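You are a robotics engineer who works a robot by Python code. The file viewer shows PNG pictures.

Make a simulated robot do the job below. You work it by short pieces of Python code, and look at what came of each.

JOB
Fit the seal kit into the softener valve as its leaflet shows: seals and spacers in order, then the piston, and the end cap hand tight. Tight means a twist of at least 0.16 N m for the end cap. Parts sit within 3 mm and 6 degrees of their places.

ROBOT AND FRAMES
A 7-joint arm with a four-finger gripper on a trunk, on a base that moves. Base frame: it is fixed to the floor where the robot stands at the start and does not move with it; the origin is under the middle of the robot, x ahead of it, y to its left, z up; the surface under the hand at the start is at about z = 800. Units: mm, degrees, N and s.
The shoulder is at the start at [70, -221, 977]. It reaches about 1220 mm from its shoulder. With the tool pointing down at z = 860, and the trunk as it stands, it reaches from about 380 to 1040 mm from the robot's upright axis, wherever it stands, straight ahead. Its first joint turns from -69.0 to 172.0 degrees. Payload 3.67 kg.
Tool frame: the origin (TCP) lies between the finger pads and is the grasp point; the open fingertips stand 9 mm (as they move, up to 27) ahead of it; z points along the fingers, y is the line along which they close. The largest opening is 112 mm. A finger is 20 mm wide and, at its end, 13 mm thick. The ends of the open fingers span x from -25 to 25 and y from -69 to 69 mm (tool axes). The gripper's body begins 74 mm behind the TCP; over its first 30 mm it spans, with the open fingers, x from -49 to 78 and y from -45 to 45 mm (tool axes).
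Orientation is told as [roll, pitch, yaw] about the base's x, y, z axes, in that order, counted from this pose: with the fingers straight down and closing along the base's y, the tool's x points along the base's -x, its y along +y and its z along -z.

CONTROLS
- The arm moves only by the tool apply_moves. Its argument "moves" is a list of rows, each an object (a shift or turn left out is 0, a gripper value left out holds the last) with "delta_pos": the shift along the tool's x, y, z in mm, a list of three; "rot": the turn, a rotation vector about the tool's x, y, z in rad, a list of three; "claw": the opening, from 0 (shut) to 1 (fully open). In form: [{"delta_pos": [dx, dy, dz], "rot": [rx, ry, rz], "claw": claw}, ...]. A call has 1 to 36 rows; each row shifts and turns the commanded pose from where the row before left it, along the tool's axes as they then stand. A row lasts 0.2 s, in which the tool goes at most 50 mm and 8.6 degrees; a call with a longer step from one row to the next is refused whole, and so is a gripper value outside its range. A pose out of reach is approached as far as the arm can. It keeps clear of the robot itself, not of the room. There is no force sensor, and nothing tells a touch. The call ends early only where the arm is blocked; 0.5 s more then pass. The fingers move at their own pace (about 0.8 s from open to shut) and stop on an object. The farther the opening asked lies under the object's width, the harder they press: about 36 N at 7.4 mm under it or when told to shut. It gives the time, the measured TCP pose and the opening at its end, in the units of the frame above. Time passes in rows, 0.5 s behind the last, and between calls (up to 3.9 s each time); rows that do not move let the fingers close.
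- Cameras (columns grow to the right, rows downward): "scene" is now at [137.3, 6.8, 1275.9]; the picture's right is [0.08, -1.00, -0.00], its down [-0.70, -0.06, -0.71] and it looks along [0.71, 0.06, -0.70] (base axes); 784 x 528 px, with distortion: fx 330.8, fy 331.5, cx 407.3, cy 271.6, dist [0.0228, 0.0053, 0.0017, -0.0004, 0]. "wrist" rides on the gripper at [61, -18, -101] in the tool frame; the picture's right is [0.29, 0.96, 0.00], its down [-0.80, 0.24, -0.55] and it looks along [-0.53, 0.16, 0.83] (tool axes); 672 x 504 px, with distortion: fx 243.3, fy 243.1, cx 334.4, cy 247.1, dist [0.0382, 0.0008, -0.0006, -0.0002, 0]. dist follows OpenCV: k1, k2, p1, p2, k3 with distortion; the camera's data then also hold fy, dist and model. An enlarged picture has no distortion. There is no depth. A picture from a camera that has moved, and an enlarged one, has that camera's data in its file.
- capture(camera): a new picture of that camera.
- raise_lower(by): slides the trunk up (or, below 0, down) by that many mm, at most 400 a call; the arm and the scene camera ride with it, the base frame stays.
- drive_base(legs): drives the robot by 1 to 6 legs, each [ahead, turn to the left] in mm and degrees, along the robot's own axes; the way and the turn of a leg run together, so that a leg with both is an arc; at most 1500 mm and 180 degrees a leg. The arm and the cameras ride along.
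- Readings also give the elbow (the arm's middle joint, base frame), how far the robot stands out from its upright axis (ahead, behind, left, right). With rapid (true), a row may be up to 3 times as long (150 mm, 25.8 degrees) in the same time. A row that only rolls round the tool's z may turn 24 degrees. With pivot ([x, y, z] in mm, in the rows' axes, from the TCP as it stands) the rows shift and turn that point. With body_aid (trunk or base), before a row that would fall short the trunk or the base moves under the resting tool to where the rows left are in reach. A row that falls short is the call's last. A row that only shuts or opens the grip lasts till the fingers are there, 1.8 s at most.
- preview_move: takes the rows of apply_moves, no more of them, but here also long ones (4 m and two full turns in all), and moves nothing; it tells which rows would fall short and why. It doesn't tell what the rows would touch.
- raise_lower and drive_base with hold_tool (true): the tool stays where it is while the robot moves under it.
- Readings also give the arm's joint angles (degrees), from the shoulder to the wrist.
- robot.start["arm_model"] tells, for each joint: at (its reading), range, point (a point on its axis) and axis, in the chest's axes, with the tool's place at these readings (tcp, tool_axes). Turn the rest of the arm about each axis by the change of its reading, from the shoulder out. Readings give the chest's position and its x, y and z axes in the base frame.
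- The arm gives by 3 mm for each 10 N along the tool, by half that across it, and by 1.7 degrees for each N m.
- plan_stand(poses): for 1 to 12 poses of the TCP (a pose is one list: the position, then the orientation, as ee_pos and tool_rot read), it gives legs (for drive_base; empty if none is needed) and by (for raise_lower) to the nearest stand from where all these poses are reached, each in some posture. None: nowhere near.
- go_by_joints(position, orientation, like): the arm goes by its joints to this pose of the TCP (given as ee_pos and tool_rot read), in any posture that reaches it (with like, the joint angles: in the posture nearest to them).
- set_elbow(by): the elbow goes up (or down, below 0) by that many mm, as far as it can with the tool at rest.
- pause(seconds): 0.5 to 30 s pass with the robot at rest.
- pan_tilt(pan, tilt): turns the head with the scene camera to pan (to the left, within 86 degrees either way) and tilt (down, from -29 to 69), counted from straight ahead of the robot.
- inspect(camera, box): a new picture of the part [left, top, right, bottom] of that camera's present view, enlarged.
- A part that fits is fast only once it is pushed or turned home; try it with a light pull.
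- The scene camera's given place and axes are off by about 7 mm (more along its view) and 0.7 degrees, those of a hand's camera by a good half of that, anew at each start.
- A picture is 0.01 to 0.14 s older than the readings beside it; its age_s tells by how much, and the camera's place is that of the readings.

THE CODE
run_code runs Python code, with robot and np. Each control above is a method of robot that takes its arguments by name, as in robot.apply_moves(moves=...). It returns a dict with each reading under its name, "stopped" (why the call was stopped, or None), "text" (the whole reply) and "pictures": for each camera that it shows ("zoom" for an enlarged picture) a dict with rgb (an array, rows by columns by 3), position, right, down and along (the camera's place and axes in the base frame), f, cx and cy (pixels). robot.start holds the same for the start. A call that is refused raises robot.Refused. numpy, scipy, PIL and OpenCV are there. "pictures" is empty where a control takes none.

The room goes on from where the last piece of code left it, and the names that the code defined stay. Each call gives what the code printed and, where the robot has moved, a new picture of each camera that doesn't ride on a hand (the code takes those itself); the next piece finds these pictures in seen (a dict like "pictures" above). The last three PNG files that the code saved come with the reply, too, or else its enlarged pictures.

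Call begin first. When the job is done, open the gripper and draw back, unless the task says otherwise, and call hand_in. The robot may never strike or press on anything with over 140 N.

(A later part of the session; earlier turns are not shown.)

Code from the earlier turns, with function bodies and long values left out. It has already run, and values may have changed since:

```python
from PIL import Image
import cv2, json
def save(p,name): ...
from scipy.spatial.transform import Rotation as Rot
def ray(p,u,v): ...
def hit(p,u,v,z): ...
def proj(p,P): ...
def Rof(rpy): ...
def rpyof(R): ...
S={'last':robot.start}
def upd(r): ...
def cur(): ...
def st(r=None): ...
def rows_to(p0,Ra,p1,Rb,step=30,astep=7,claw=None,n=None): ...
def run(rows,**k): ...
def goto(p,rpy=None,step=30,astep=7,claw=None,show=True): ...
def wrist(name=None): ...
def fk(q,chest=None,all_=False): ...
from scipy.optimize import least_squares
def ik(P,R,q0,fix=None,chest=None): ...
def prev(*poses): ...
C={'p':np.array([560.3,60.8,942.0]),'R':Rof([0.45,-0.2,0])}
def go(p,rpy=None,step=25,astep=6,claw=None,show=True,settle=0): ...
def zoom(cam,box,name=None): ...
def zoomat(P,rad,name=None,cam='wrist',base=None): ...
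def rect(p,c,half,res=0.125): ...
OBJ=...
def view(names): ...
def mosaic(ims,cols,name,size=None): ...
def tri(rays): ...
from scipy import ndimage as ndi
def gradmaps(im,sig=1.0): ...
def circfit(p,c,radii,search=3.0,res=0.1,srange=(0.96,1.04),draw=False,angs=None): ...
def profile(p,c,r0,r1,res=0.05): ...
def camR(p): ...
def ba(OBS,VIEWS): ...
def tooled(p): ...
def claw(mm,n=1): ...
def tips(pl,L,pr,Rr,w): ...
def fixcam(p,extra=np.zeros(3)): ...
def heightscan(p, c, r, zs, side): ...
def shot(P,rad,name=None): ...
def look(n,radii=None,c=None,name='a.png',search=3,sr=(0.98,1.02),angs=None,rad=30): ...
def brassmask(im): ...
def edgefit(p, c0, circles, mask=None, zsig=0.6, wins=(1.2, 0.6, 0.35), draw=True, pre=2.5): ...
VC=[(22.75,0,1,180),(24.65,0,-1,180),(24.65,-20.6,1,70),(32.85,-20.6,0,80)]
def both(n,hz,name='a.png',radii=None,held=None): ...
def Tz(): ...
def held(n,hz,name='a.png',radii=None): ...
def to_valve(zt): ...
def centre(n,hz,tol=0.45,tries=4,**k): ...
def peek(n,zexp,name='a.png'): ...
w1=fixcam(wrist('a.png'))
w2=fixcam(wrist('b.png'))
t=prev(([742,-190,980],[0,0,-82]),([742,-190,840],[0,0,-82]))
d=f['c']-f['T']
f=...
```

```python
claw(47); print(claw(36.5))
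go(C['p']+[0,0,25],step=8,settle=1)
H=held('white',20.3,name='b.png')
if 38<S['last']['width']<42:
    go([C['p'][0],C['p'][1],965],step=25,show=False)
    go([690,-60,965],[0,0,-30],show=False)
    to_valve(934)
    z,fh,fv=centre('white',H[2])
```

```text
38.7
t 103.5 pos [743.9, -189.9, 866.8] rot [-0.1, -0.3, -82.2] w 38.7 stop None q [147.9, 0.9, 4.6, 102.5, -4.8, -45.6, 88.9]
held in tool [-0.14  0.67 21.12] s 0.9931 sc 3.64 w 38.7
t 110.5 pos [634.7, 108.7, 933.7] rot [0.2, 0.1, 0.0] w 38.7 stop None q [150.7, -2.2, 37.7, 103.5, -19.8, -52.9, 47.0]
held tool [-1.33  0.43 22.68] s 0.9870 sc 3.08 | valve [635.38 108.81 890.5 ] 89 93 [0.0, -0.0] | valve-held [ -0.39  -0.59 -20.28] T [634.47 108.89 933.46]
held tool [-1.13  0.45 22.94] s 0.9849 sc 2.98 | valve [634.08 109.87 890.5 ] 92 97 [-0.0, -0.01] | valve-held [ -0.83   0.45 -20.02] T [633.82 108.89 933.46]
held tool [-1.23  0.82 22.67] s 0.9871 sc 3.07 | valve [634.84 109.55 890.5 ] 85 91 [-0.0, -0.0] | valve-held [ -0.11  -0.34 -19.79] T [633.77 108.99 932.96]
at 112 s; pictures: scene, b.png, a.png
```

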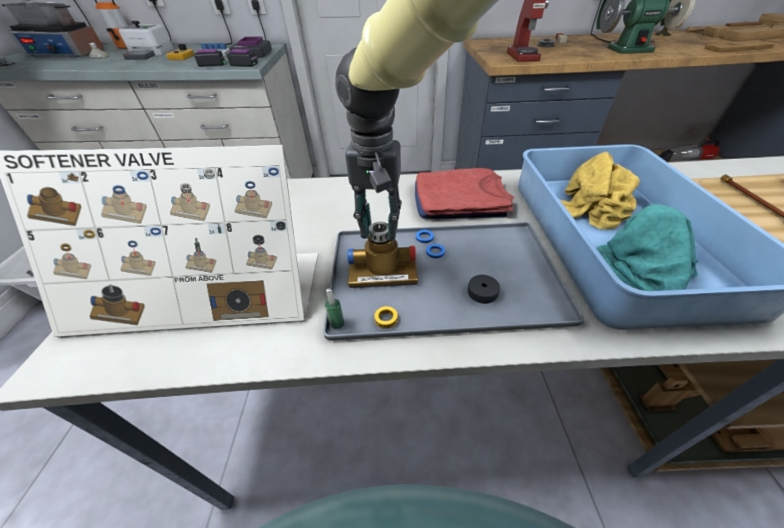

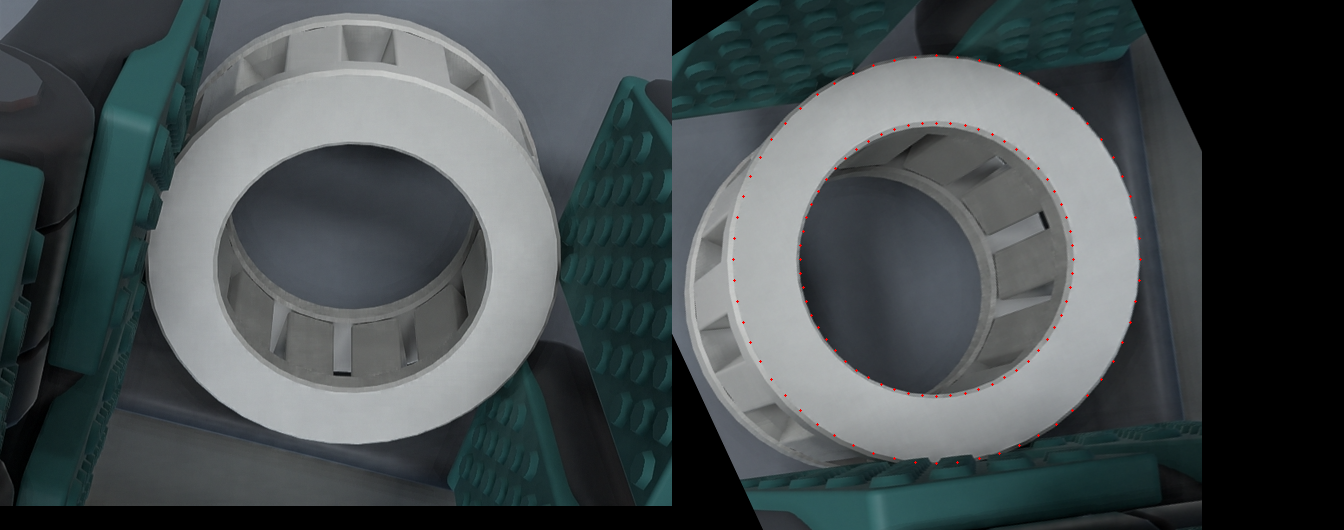

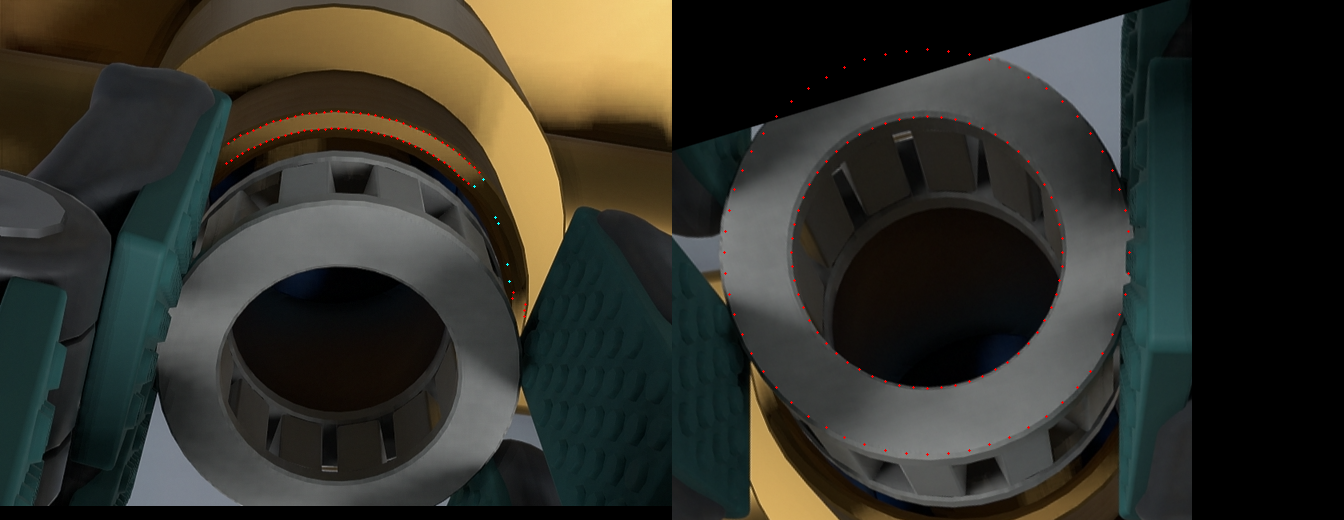

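```python
def posefit(p,c0,circles,R0_=np.eye(3),wins=(1.0,0.6,0.35,0.3),thr=0.15,tilt=True):
    # circles: (radius, dz, polarity, centre angle from the camera side, half arc)
    L=np.log(cv2.GaussianBlur(p['rgb'],(0,0),0.8).astype(np.float32).mean(2)+12); o=p['position']
    a0=np.arctan2(o[1]-c0[1],o[0]-c0[0]); x=np.r_[c0,0,0]; CS=np.array(circles,float)
    Rm=lambda x:Rot.from_rotvec([x[3],x[4],0]).as_matrix()@R0_
    def res(x,E):
        R=Rm(x); oo=R.T@(o-x[:3]); d=(E[:,3:6]-o)@R; cs=CS[E[:,0].astype(int)]; Q=oo+d*((cs[:,1]-oo[2])/d[:,2])[:,None]
        return np.hypot(Q[:,0],Q[:,1])-cs[:,0]
    for win in wins:
        out=[]; ts=np.arange(-win-.3,win+.31,0.05); R=Rm(x)
        for k,(r,dz,pol,ac,arc) in enumerate(circles):
            A=a0+np.radians(ac+np.arange(-arc,arc,2.0))
            P=np.stack([(r+ts[None])*np.cos(A)[:,None],(r+ts[None])*np.sin(A)[:,None],np.full((len(A),len(ts)),dz)],-1)@R.T+x[:3]
            uv=proj(p,P.reshape(-1,3)).astype(np.float32).reshape(len(A),-1,2); I=cv2.remap(L,uv[...,0],uv[...,1],cv2.INTER_LINEAR,borderMode=cv2.BORDER_REPLICATE)
            G=ndi.gaussian_filter1d(I,1.5,axis=1,order=1)/0.05; G=np.abs(G) if pol==0 else G*pol
            for i in range(len(A)):
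                j=6+np.argmax(G[i,6:-6])
                if G[i,j]>thr and 6<j<len(ts)-7: out.append((k,*uv[i,j],*P[i,j]))
        E=np.array(out)
        x=least_squares(lambda x:np.r_[res(x,E)*3,x[3:]*(1 if tilt else 1e4)],x,loss='cauchy',f_scale=0.6,x_scale=[1,1,1,.02,.02]).x
    e=res(x,E); im=p['rgb'].copy()
    for q,ee in zip(E,e): cv2.circle(im,(int(round(q[1])),int(round(q[2]))),1,(255,0,0) if abs(ee)<0.15 else (0,255,255),-1)
    return {'P':x[:3],'R':Rm(x),'tilt':np.degrees(x[3:]),'im':im,'n':int((abs(e)<.15).sum()),'N':len(E),'med':[round(float(np.median(e[E[:,0]==k])),2) if (E[:,0]==k).any() else None for k in range(len(circles))]}
WC=[(13.75,0,1,180,110),(13.75,0,1,0,40),(20.5,0,-1,0,50),(20.7,-0.3,0,180,60),(20.7,-16.7,-1,0,45),(13.3,-16.7,1,180,55)]
p=f['z']; g0=posefit(p,f['P'],WC); print('on tray',g0['P'],g0['tilt'],g0['n'],g0['N'],g0['med'])
T,Rt=cur(); z=shot(T+Rt@[0,0,27],33)
g=posefit(z,z['T']+Rt@[0,0.5,21],WC,wins=(1.5,1.0,0.6,0.35,0.3)); print('held',Rt.T@(g['P']-z['T']),g['tilt'],g['n'],g['N'],g['med'])
mosaic([g0['im'],g['im']],2,'a.png')
zs=zoom('scene',[320,190,450,278],'b.png')
```

```text
on tray [ 743.42 -189.53  818.96] [-1.49 -3.02] 192 254 [-0.1, None, -0.06, 0.13, 0.03, 0.03]
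held [ 0.06  0.66 20.54] [-0.23 -0.28] 218 280 [-0.11, None, -0.05, 0.14, -0.0, -0.01]
at 112 s; pictures: a.png, b.png
```

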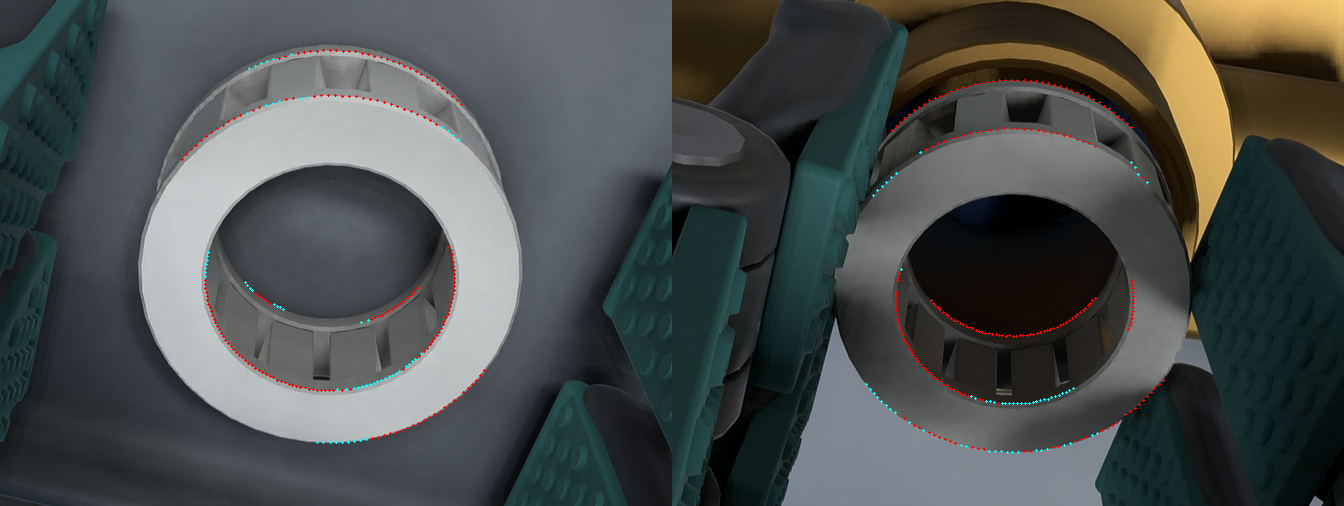

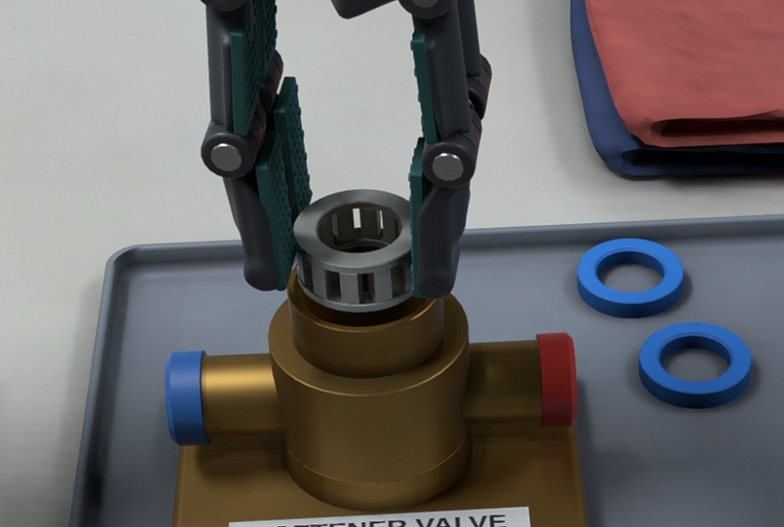

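```python
def aim(H,name='a.png'):
    T,Rt=cur(); z=shot((np.array(OBJ['valve'])+T+Rt@H)/2,36); Rt=z['tcp'][1]
    fv=edgefit(z,OBJ['valve'],VC[:2],brassmask(z['rgb']),zsig=0.01)
    P=z['T']+Rt@H; d=fv['P']-P
    print('valve',fv['P'],fv['n'],fv['N'],'| valve-held',d,'T',z['T'],'cmd',C['p'])
    if name: Image.fromarray(fv['im']).save(name)
    return d,z,fv
def centre2(H,tol=0.5,tries=4,name='a.png'):
    for i in range(tries):
        d,z,fv=aim(H,name)
        if np.hypot(*d[:2])<tol or i==tries-1: break
        if np.hypot(*d[:2])>5 or fv['n']<40: print('doubtful fit'); break
        go(C['p']+[d[0]*.8,d[1]*.8,0],settle=2,show=False)
    return d,z,fv
H=np.array([0.15,0.6,20.6])
d,z,fv=centre2(H)
if np.hypot(*d[:2])<1:
    go(C['p']+[d[0]*.4,d[1]*.4,927-z['T'][2]],settle=2,step=1.5)
    d,z,fv=aim(H)
```

```text
valve [634.86 109.51 890.5 ] 86 93 | valve-held [  1.28  -0.15 -21.87] T [633.77 108.99 932.96] cmd [632.53 109.39 934.  ]
valve [634.47 109.4  890.5 ] 93 101 | valve-held [  0.04  -0.16 -21.97] T [634.62 108.89 933.06] cmd [633.55 109.27 934.  ]
t 114.1 pos [635.4, 107.4, 927.8] rot [0.2, 0.1, 0.0] w 38.7 stop None q [150.4, -2.4, 37.4, 103.6, -19.9, -52.4, 47.0]
valve [634.49 109.03 890.5 ] 95 97 | valve-held [ -0.6    0.17 -16.57] T [635.27 108.19 927.66] cmd [633.57 109.21 927.94]
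at 114 s; pictures: scene, a.png
```

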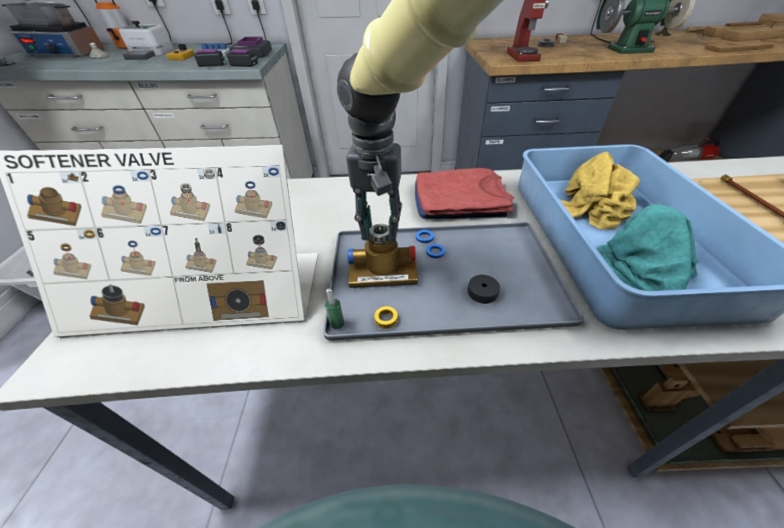

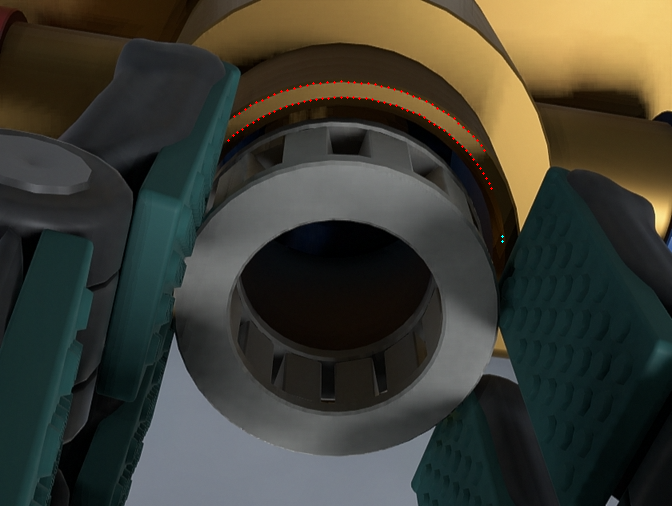

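```python
go(C['p']+[-0.6,0.15,-4],settle=2,step=1.3); d,z,fv=aim(H,None)
if z['T'][2]<925.3:
    go(C['p']+[d[0]*.5,d[1]*.5,919.3-z['T'][2]],settle=2,step=1.5); d,z,fv=aim(H)
zs=zoom('scene',[320,190,450,278],'b.png')
```

```text
t 115.4 pos [634.2, 108.3, 924.0] rot [0.2, 0.0, -0.1] w 38.7 stop None q [150.2, -2.4, 37.3, 104.0, -19.9, -51.8, 47.0]
valve [635.3  110.17 890.5 ] 93 96 | valve-held [  0.92   0.82 -13.07] T [634.53 108.68 924.17] cmd [632.97 109.36 923.94]
t 116.7 pos [634.5, 108.5, 919.7] rot [0.1, 0.1, -0.1] w 38.7 stop None q [149.9, -2.7, 37.2, 104.0, -19.9, -51.6, 47.0]
valve [634.44 109.46 890.5 ] 93 97 | valve-held [ 0.69  0.37 -8.45] T [633.94 108.45 919.55] cmd [633.43 109.76 919.07]
at 117 s; pictures: scene, a.png, b.png
```

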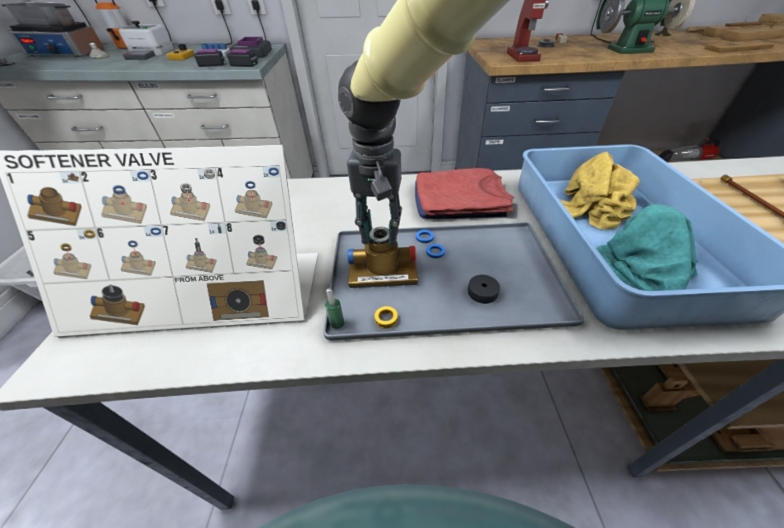

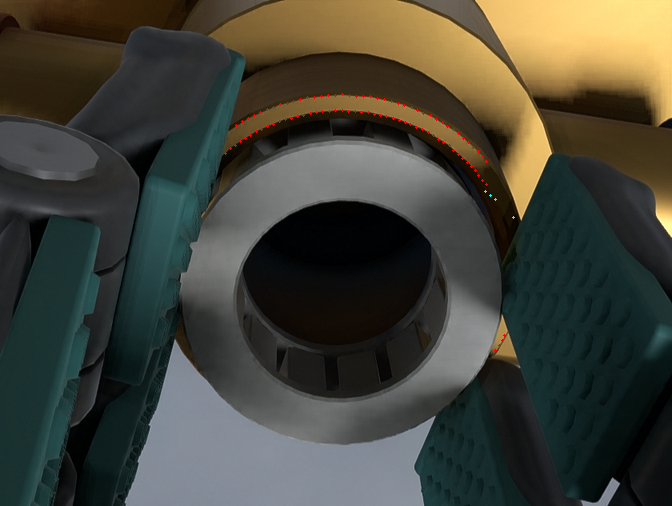

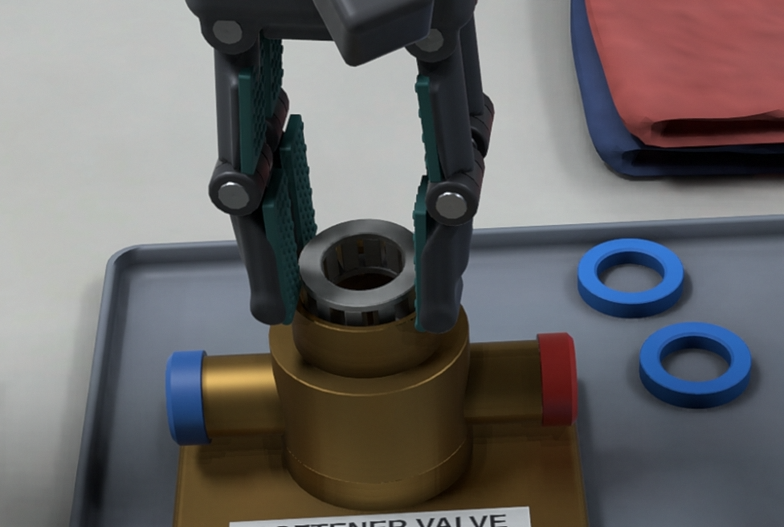

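```python
print(claw(60))
go(C['p']+[0,0,22],step=8,show=False)
z,fv,f=peek('white',-31)
```

```text
60.4
valve [635.32 109.5  890.32] 320 | part top - rim [  0.18   0.62 -33.8 ] expected -31 s 0.9843 sc 3.50
at 120 s; pictures: scene, a.png
```

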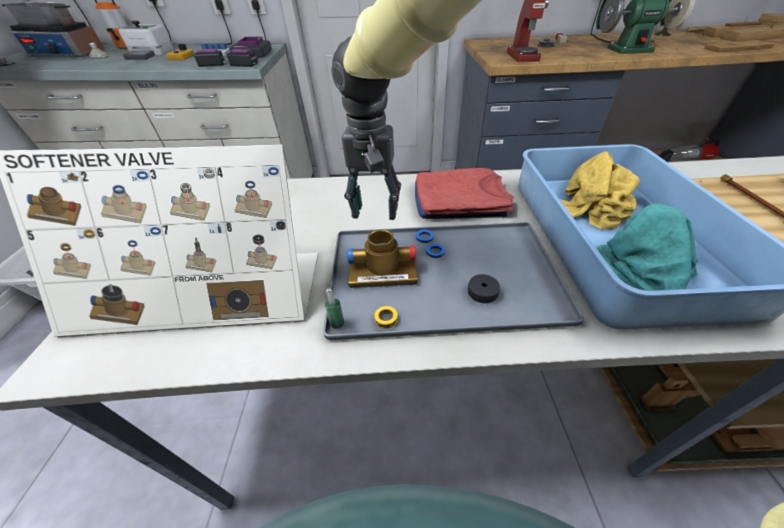

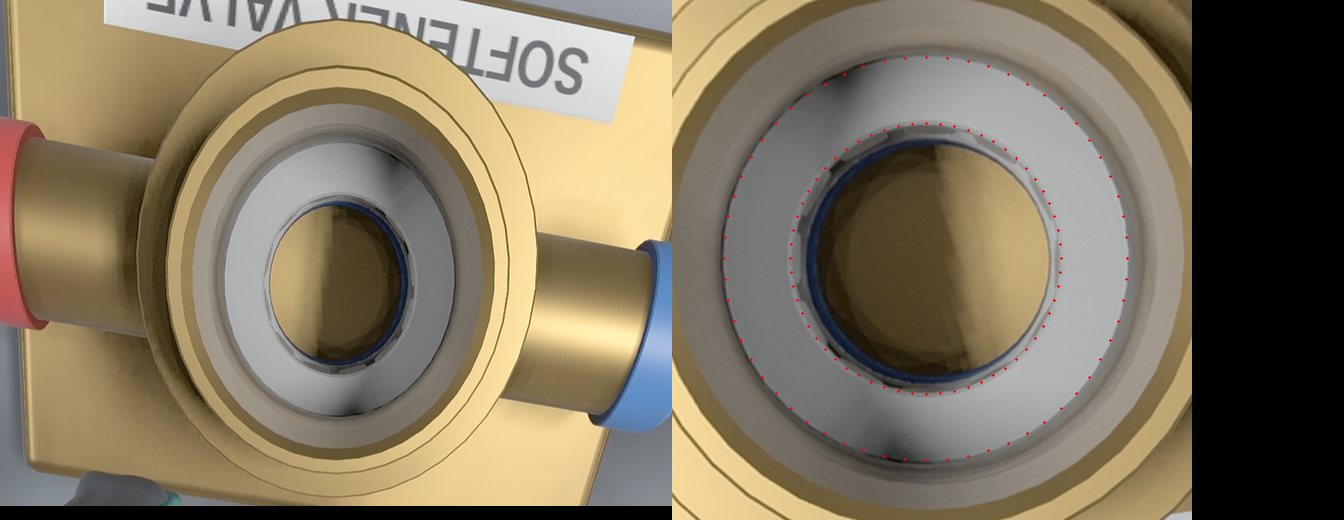

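```python
claw(53)
go([699,0,935],[0,0,10],show=False); go([699,0,880],step=15,settle=2)
OBJ['s2']=[699.6,0.2,811.0]; OBJ['s1']=[750.4,26.3,811.0]
f=look('s2',search=4); save(f['z']['full'],'b.png')
z1=shot(OBJ['s1'],45,'c.png')
```

```text
t 123.1 pos [701.2, -2.0, 879.9] rot [0.0, 0.0, 9.9] w 53.3 stop None q [143.9, 6.0, 31.5, 103.2, -29.2, -50.9, 33.0]
s2 c [699.77   0.42 811.  ] s 1.0082 score 2.77 T [700.47  -2.1  879.58] c-T [ -0.7    2.52 -68.58] P-T [ -1.13   2.27 -67.23]
at 123 s; pictures: scene, a.png, b.png, c.png
```

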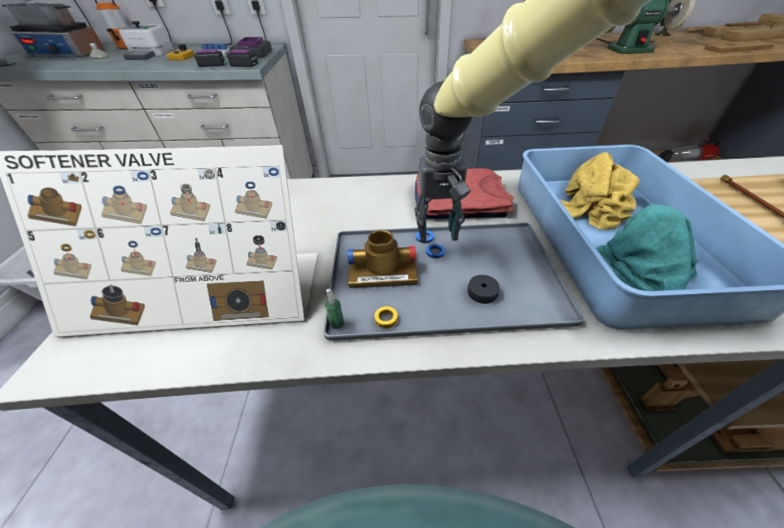

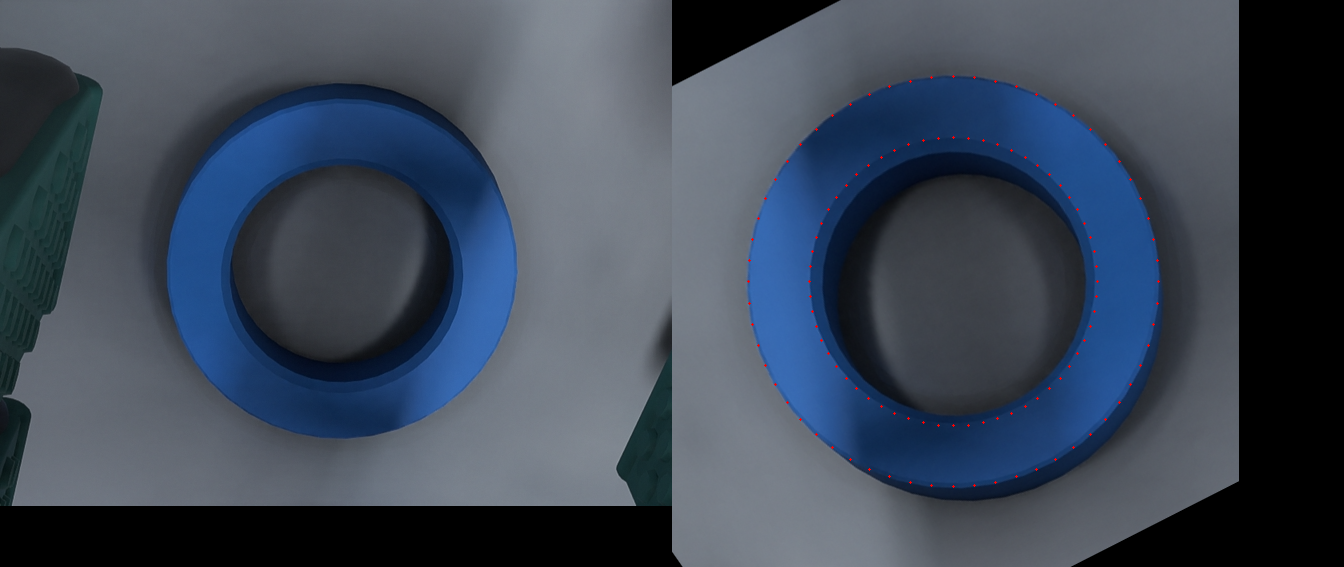

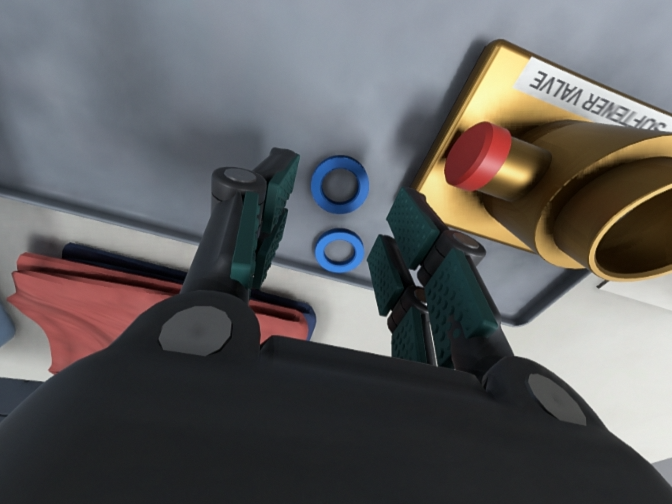

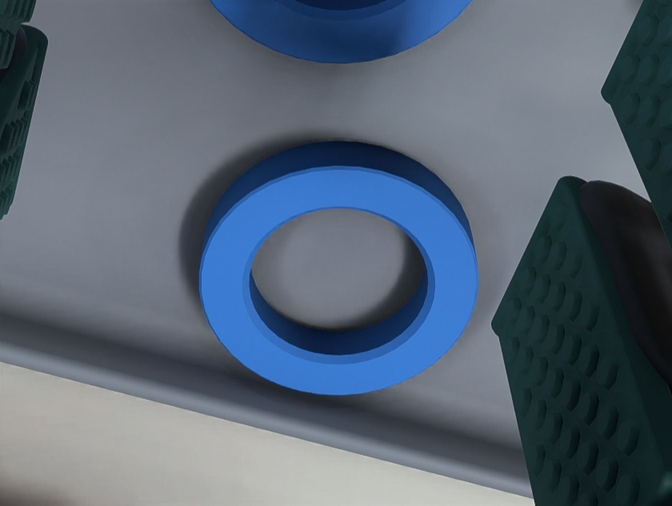

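```python
def descend(n,hz,tolz=0.7):
    # from a look a few cm above: lower until the part's top is hz under the TCP
    f=look(n,search=4,name=None); d=f['c']-f['T']
    if f['score']<2 or np.hypot(*d[:2])>6: print('part not where expected'); return None
    if d[2]+hz<-16:
        go(C['p']+[d[0]*.8,d[1]*.8,d[2]+hz+12],settle=2,step=10,show=False)
    for i in range(4):
        f=look(n,search=4); d=f['c']-f['T']; dz=(d[2]+(f['P']-f['T'])[2])/2+hz
        if f['score']<2 or np.hypot(*d[:2])>5: print('part not where expected'); return None
        if abs(dz)<tolz and np.hypot(*d[:2])<1.5: break
        if i<3: go(C['p']+[d[0]*.7,d[1]*.7,dz],settle=2,step=4,show=False)
    return f
f=descend('s2',23.4)
if f:
    claw(46); print(claw(37)); go(C['p']+[0,0,25],step=8,settle=1)
    H=held('s2',23.3,name='b.png')
```

```text
s2 c [699.77   0.42 811.  ] s 1.0083 score 2.77 T [700.47  -2.1  879.58] c-T [ -0.7    2.52 -68.58] P-T [ -1.13   2.27 -67.21]
s2 c [700.69   0.68 811.  ] s 1.0080 score 2.76 T [699.92  -0.05 844.53] c-T [  0.77   0.73 -33.53] P-T [  0.34   0.5  -32.48]
s2 c [699.65   0.72 811.  ] s 0.9972 score 2.88 T [699.77   0.8  835.58] c-T [ -0.12  -0.08 -24.58] P-T [  0.03  -0.   -24.93]
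s2 c [698.97   0.15 811.  ] s 0.9934 score 2.87 T [699.62   1.15 833.78] c-T [ -0.66  -1.   -22.78] P-T [ -0.31  -0.82 -23.59]
39.9
t 128.8 pos [699.8, 0.0, 860.4] rot [0.0, 0.0, 9.9] w 39.9 stop None q [142.9, 5.2, 30.9, 103.7, -29.4, -49.0, 33.2]
held in tool [ 0.51  0.72 22.73] s 1.0047 sc 2.75 w 39.9
at 129 s; pictures: scene, a.png, b.png
```

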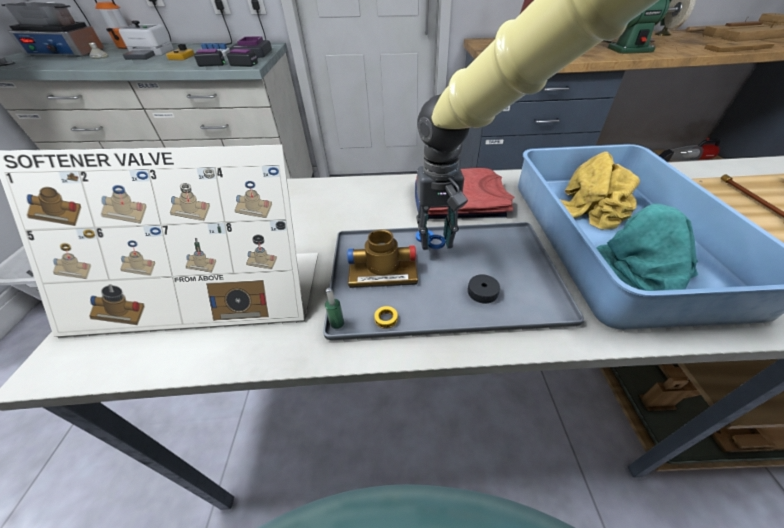

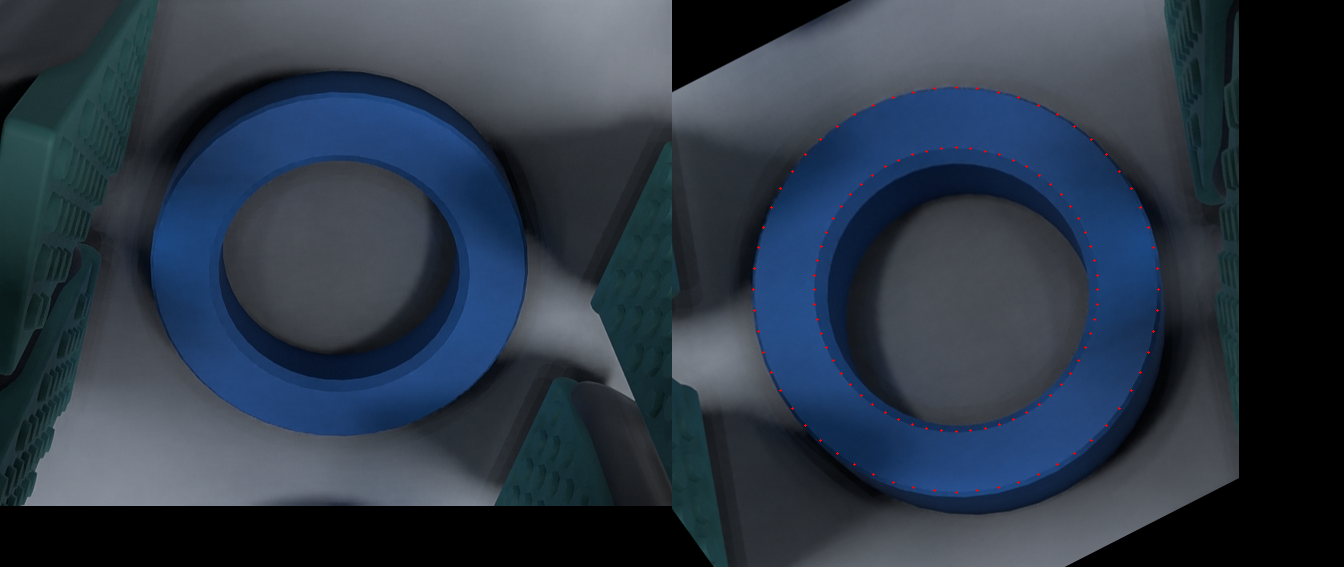

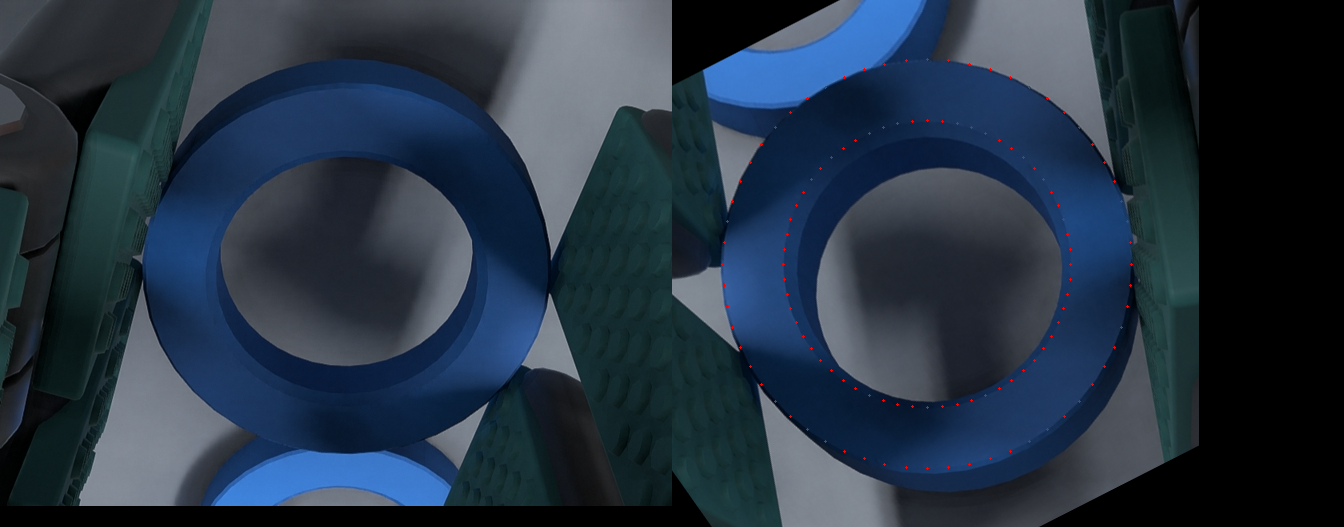

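```python
to_valve(926)
H=held('s2',23.0,name=None)
d,z,fv=centre2(H)
if np.hypot(*d[:2])<1:
    go(C['p']+[d[0]*.4,d[1]*.4,921.5-z['T'][2]],settle=2,step=1.5); d,z,fv=aim(H)
    go(C['p']+[d[0]*.6,d[1]*.6,918.0-z['T'][2]],settle=2,step=1.2); d,z,fv=aim(H)
zs=zoom('scene',[320,190,450,278],'b.png')
```

```text
t 133.1 pos [634.8, 108.2, 924.9] rot [0.0, -0.1, 0.3] w 39.9 stop None q [150.5, -2.7, 37.2, 103.8, -19.8, -52.2, 46.6]
held in tool [ 0.56  0.34 22.99] s 1.0001 sc 3.38 w 39.9
valve [634.94 109.65 890.5 ] 92 96 | valve-held [  0.57   0.73 -11.3 ] T [634.9  108.57 924.79] cmd [633.5 109.5 926. ]
valve [634.4  109.39 890.5 ] 89 89 | valve-held [  0.47  -0.07 -11.05] T [634.45 109.12 924.54] cmd [633.96 110.09 926.  ]
t 134.9 pos [634.7, 108.5, 921.4] rot [0.0, -0.1, 0.3] w 39.9 stop None q [150.2, -2.8, 37.1, 103.8, -19.8, -51.9, 46.6]
valve [633.92 108.74 890.5 ] 94 108 | valve-held [-0.61 -0.22 -8.1 ] T [635.05 108.62 921.59] cmd [634.15 110.06 922.96]
t 136.2 pos [635.1, 108.6, 920.3] rot [0.0, -0.1, 0.3] w 39.9 stop None q [150.1, -2.9, 37.0, 103.9, -19.9, -51.6, 46.6]
valve [634.57 109.92 890.5 ] 96 115 | valve-held [ 0.15  0.7  -6.6 ] T [634.95 108.87 920.09] cmd [633.78 109.93 919.38]
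at 136 s; pictures: scene, a.png, b.png
```

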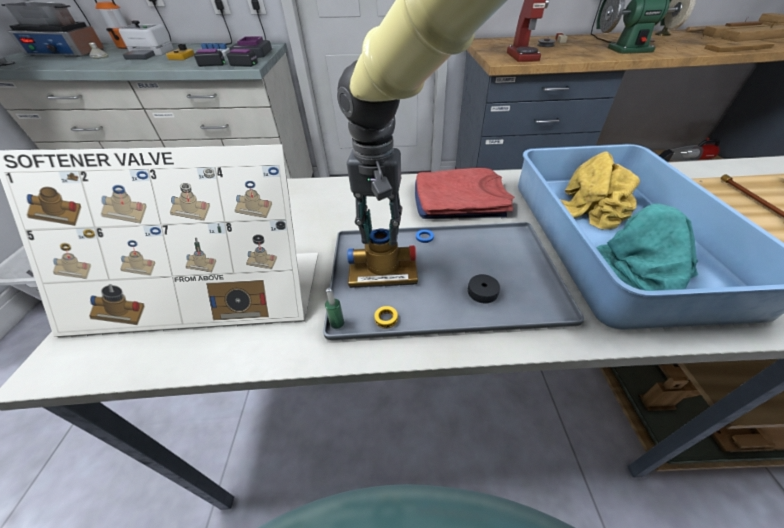

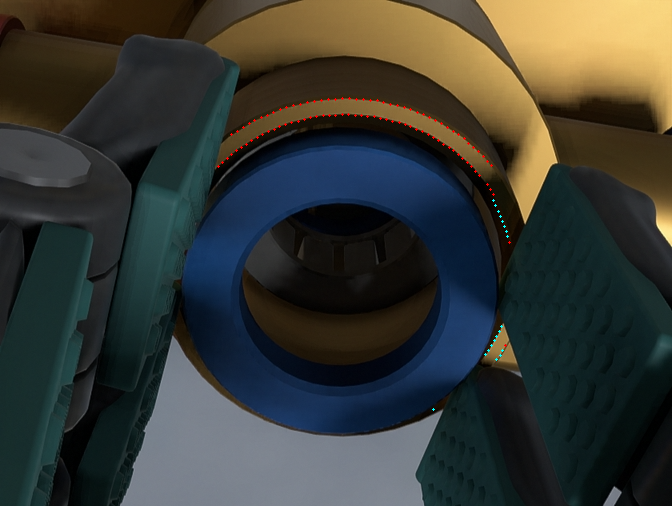

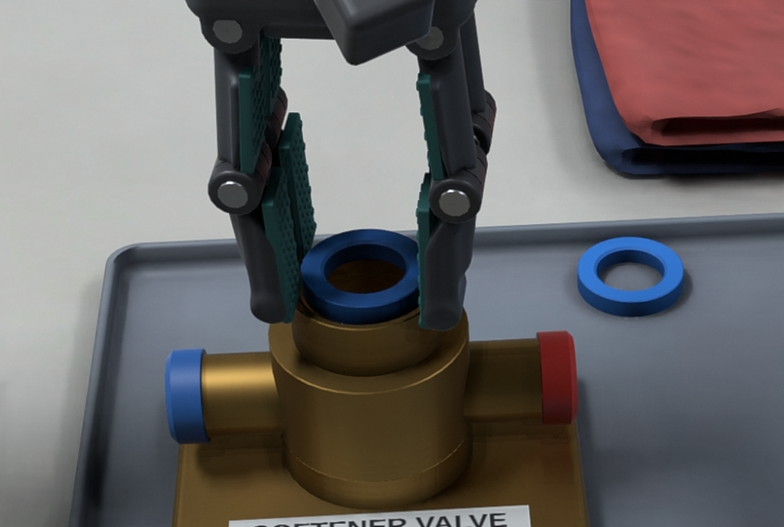

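```python
go(C['p']+[0,0.35,-1.3],settle=2); d,z,fv=aim(H,'b.png')
if np.hypot(*d[:2])<1.0 and z['T'][2]<920:
    print(claw(60)); go(C['p']+[0,0,22],step=8,show=False)
    z,fv,f=peek('s2',-24)
```

```text
t 136.9 pos [634.7, 108.6, 920.2] rot [0.0, -0.2, 0.2] w 39.9 stop None q [149.9, -2.7, 37.3, 104.0, -20.5, -51.5, 47.2]
valve [634.53 109.97 890.5 ] 106 115 | valve-held [ 0.41  0.81 -6.5 ] T [634.6  108.82 919.99] cmd [633.78 110.28 918.08]
59.6
valve [634.38 109.32 889.45] 320 | part top - rim [ -0.53  -0.19 -23.74] expected -24 s 1.0016 sc 3.50
at 140 s; pictures: scene, b.png, a.png
```

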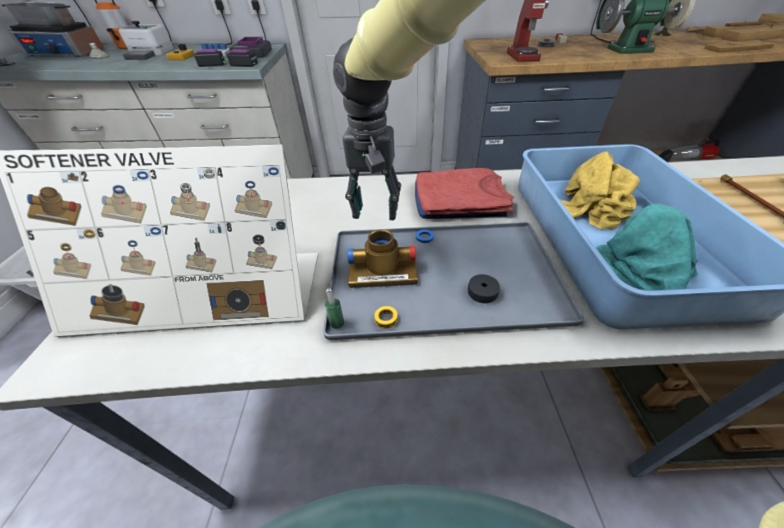

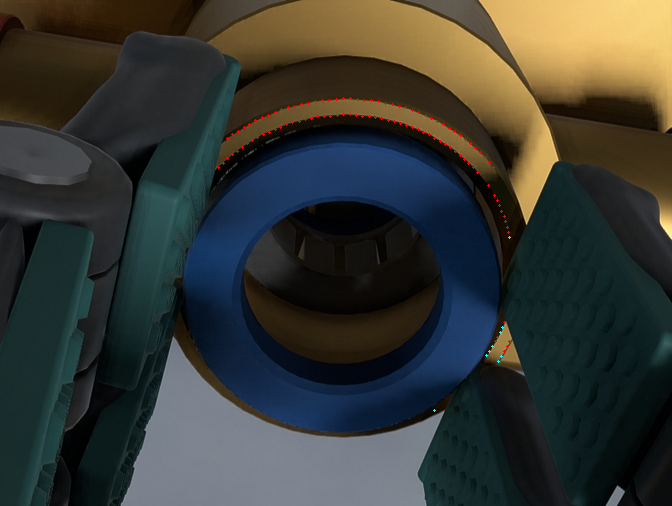

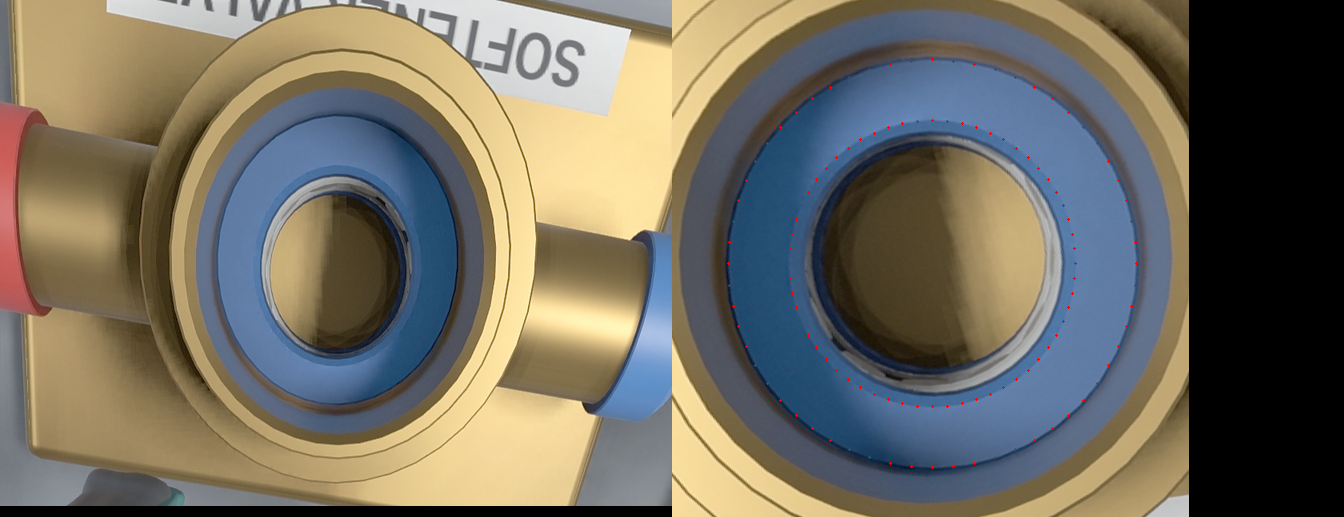

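```python
claw(54)
OBJ['yel']=[504.7,86.3,816.2]
go([620,90,950],show=False); go([504,86,950],[0,0,0],show=False); go([504,86,885],step=15,settle=2)
wrist('c.png')
f=descend('yel',21.3)
if f:
    claw(46); print(claw(36.8)); go(C['p']+[0,0,25],step=8,settle=1)
    H=held('yel',21.3,name='b.png')
```

```text
t 144.3 pos [503.0, 83.4, 883.2] rot [0.0, -0.2, 0.2] w 53.9 stop None q [157.9, -2.1, 39.7, 122.6, -19.3, -40.4, 52.8]
yel c [504.39  85.71 816.2 ] s 0.9930 score 3.35 T [503.85  83.57 883.19] c-T [  0.53   2.15 -66.99] P-T [  0.95   2.29 -68.16]
yel c [503.89  85.99 816.2 ] s 0.9934 score 3.26 T [504.81  84.02 849.74] c-T [ -0.93   1.97 -33.54] P-T [ -0.55   2.11 -34.42]
yel c [504.44  85.57 816.2 ] s 0.9989 score 3.30 T [503.7   86.37 837.99] c-T [  0.74  -0.79 -21.79] P-T [  0.8   -0.78 -21.92]
38.8
t 149.3 pos [504.6, 87.9, 864.8] rot [0.0, -0.2, 0.2] w 38.8 stop None q [156.6, -3.7, 39.3, 122.9, -19.5, -38.1, 53.2]
held in tool [-0.5   0.59 21.26] s 1.0003 sc 3.61 w 38.8
at 149 s; pictures: scene, c.png, a.png, b.png
```

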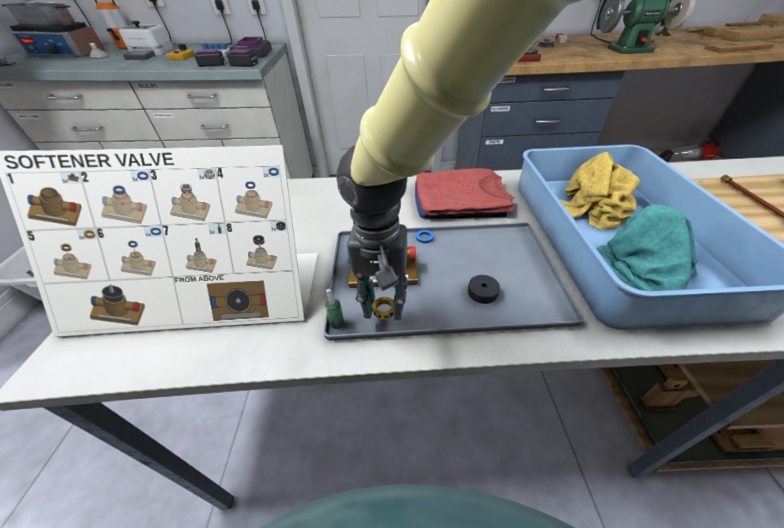

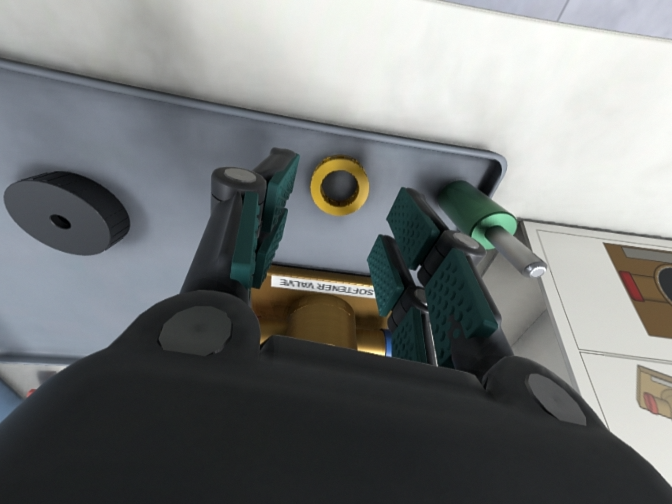

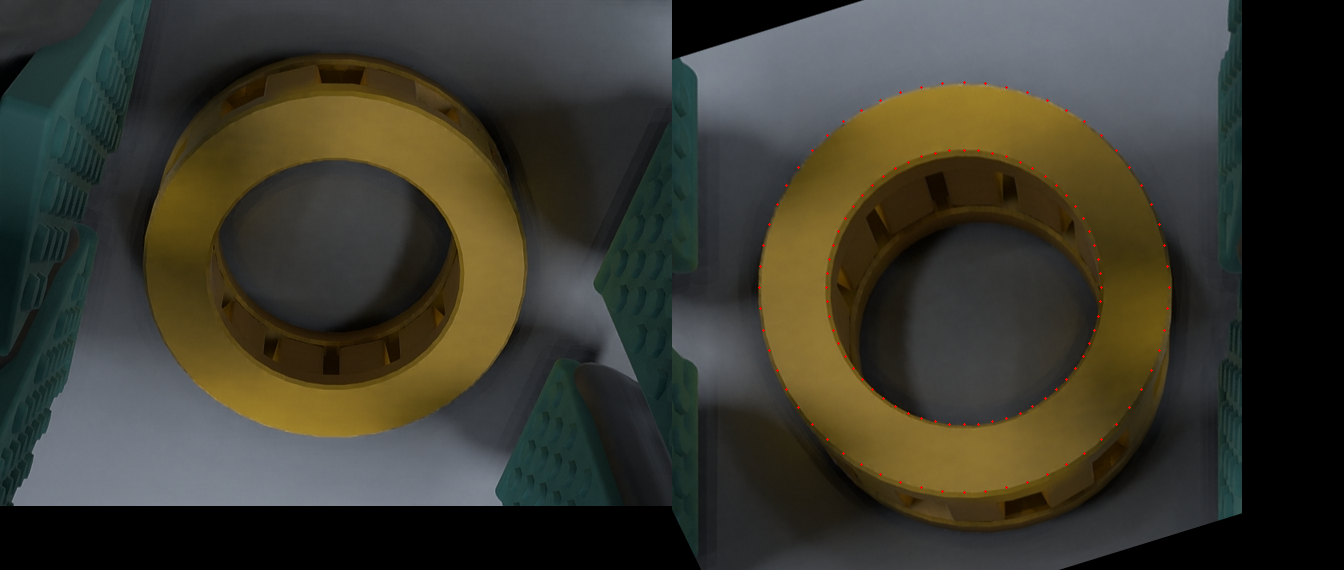

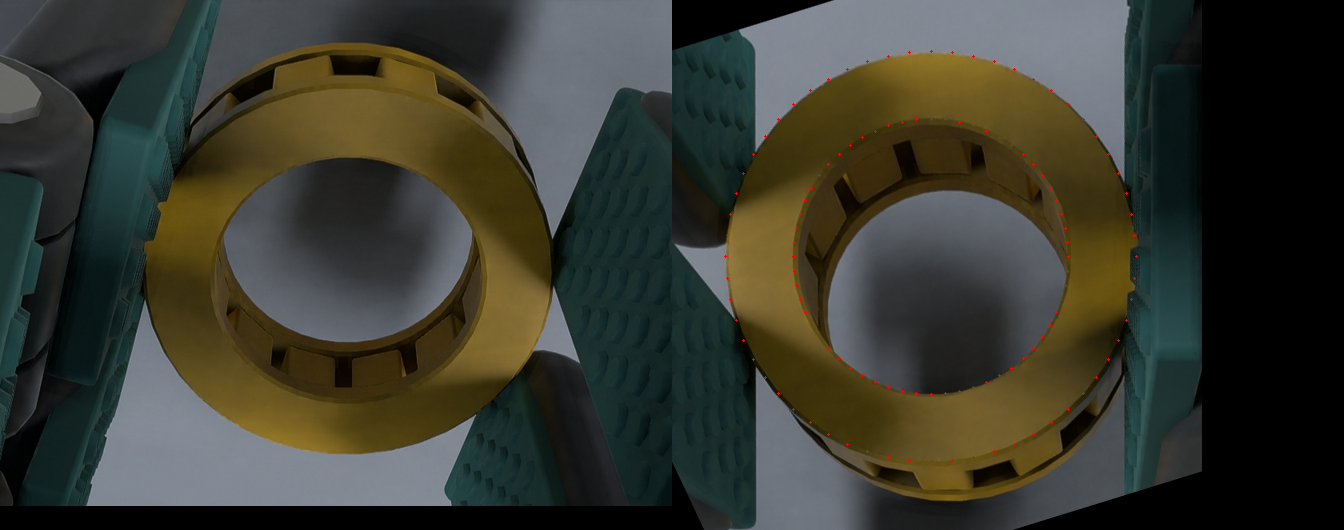

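```python
to_valve(930)
H2=held('yel',21.3,name=None); H=(H+H2)/2
d,z,fv=centre2(H)
if np.hypot(*d[:2])<1:
    go(C['p']+[d[0]*.4,d[1]*.4,924.5-z['T'][2]],settle=2,step=1.5); d,z,fv=aim(H)
    go(C['p']+[d[0]*.6,d[1]*.6,919.3-z['T'][2]],settle=2,step=1.3); d,z,fv=aim(H)
zs=zoom('scene',[320,190,450,278],'b.png')
```

```text
t 153.5 pos [634.4, 105.9, 928.9] rot [0.0, -0.1, 0.2] w 38.8 stop None q [150.5, -2.2, 37.6, 103.8, -20.2, -52.6, 46.9]
held in tool [-0.72  0.63 21.83] s 0.9956 sc 3.69 w 38.8
valve [634.7  109.34 890.5 ] 96 106 | valve-held [ -0.26   2.01 -16.59] T [634.31 106.72 928.64] cmd [633.5 109.5 930. ]
valve [635.2  109.17 890.5 ] 97 113 | valve-held [ -0.26  -0.06 -16.49] T [634.81 108.62 928.54] cmd [633.29 111.11 930.  ]
t 155.3 pos [634.1, 108.7, 924.4] rot [0.0, -0.1, 0.2] w 38.8 stop None q [150.3, -2.5, 37.5, 103.8, -20.2, -52.2, 47.0]
valve [634.02 109.4  890.5 ] 90 97 | valve-held [ -0.44   0.02 -12.29] T [633.81 108.77 924.34] cmd [633.19 111.08 925.96]
t 156.6 pos [635.2, 109.6, 920.1] rot [-0.1, -0.1, 0.2] w 38.8 stop None q [150.0, -2.8, 37.4, 103.9, -20.2, -51.8, 47.1]
valve [634.53 109.53 890.5 ] 95 102 | valve-held [-0.54 -0.97 -8.22] T [634.41 109.93 920.27] cmd [632.93 111.1  920.93]
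at 157 s; pictures: scene, a.png, b.png
```

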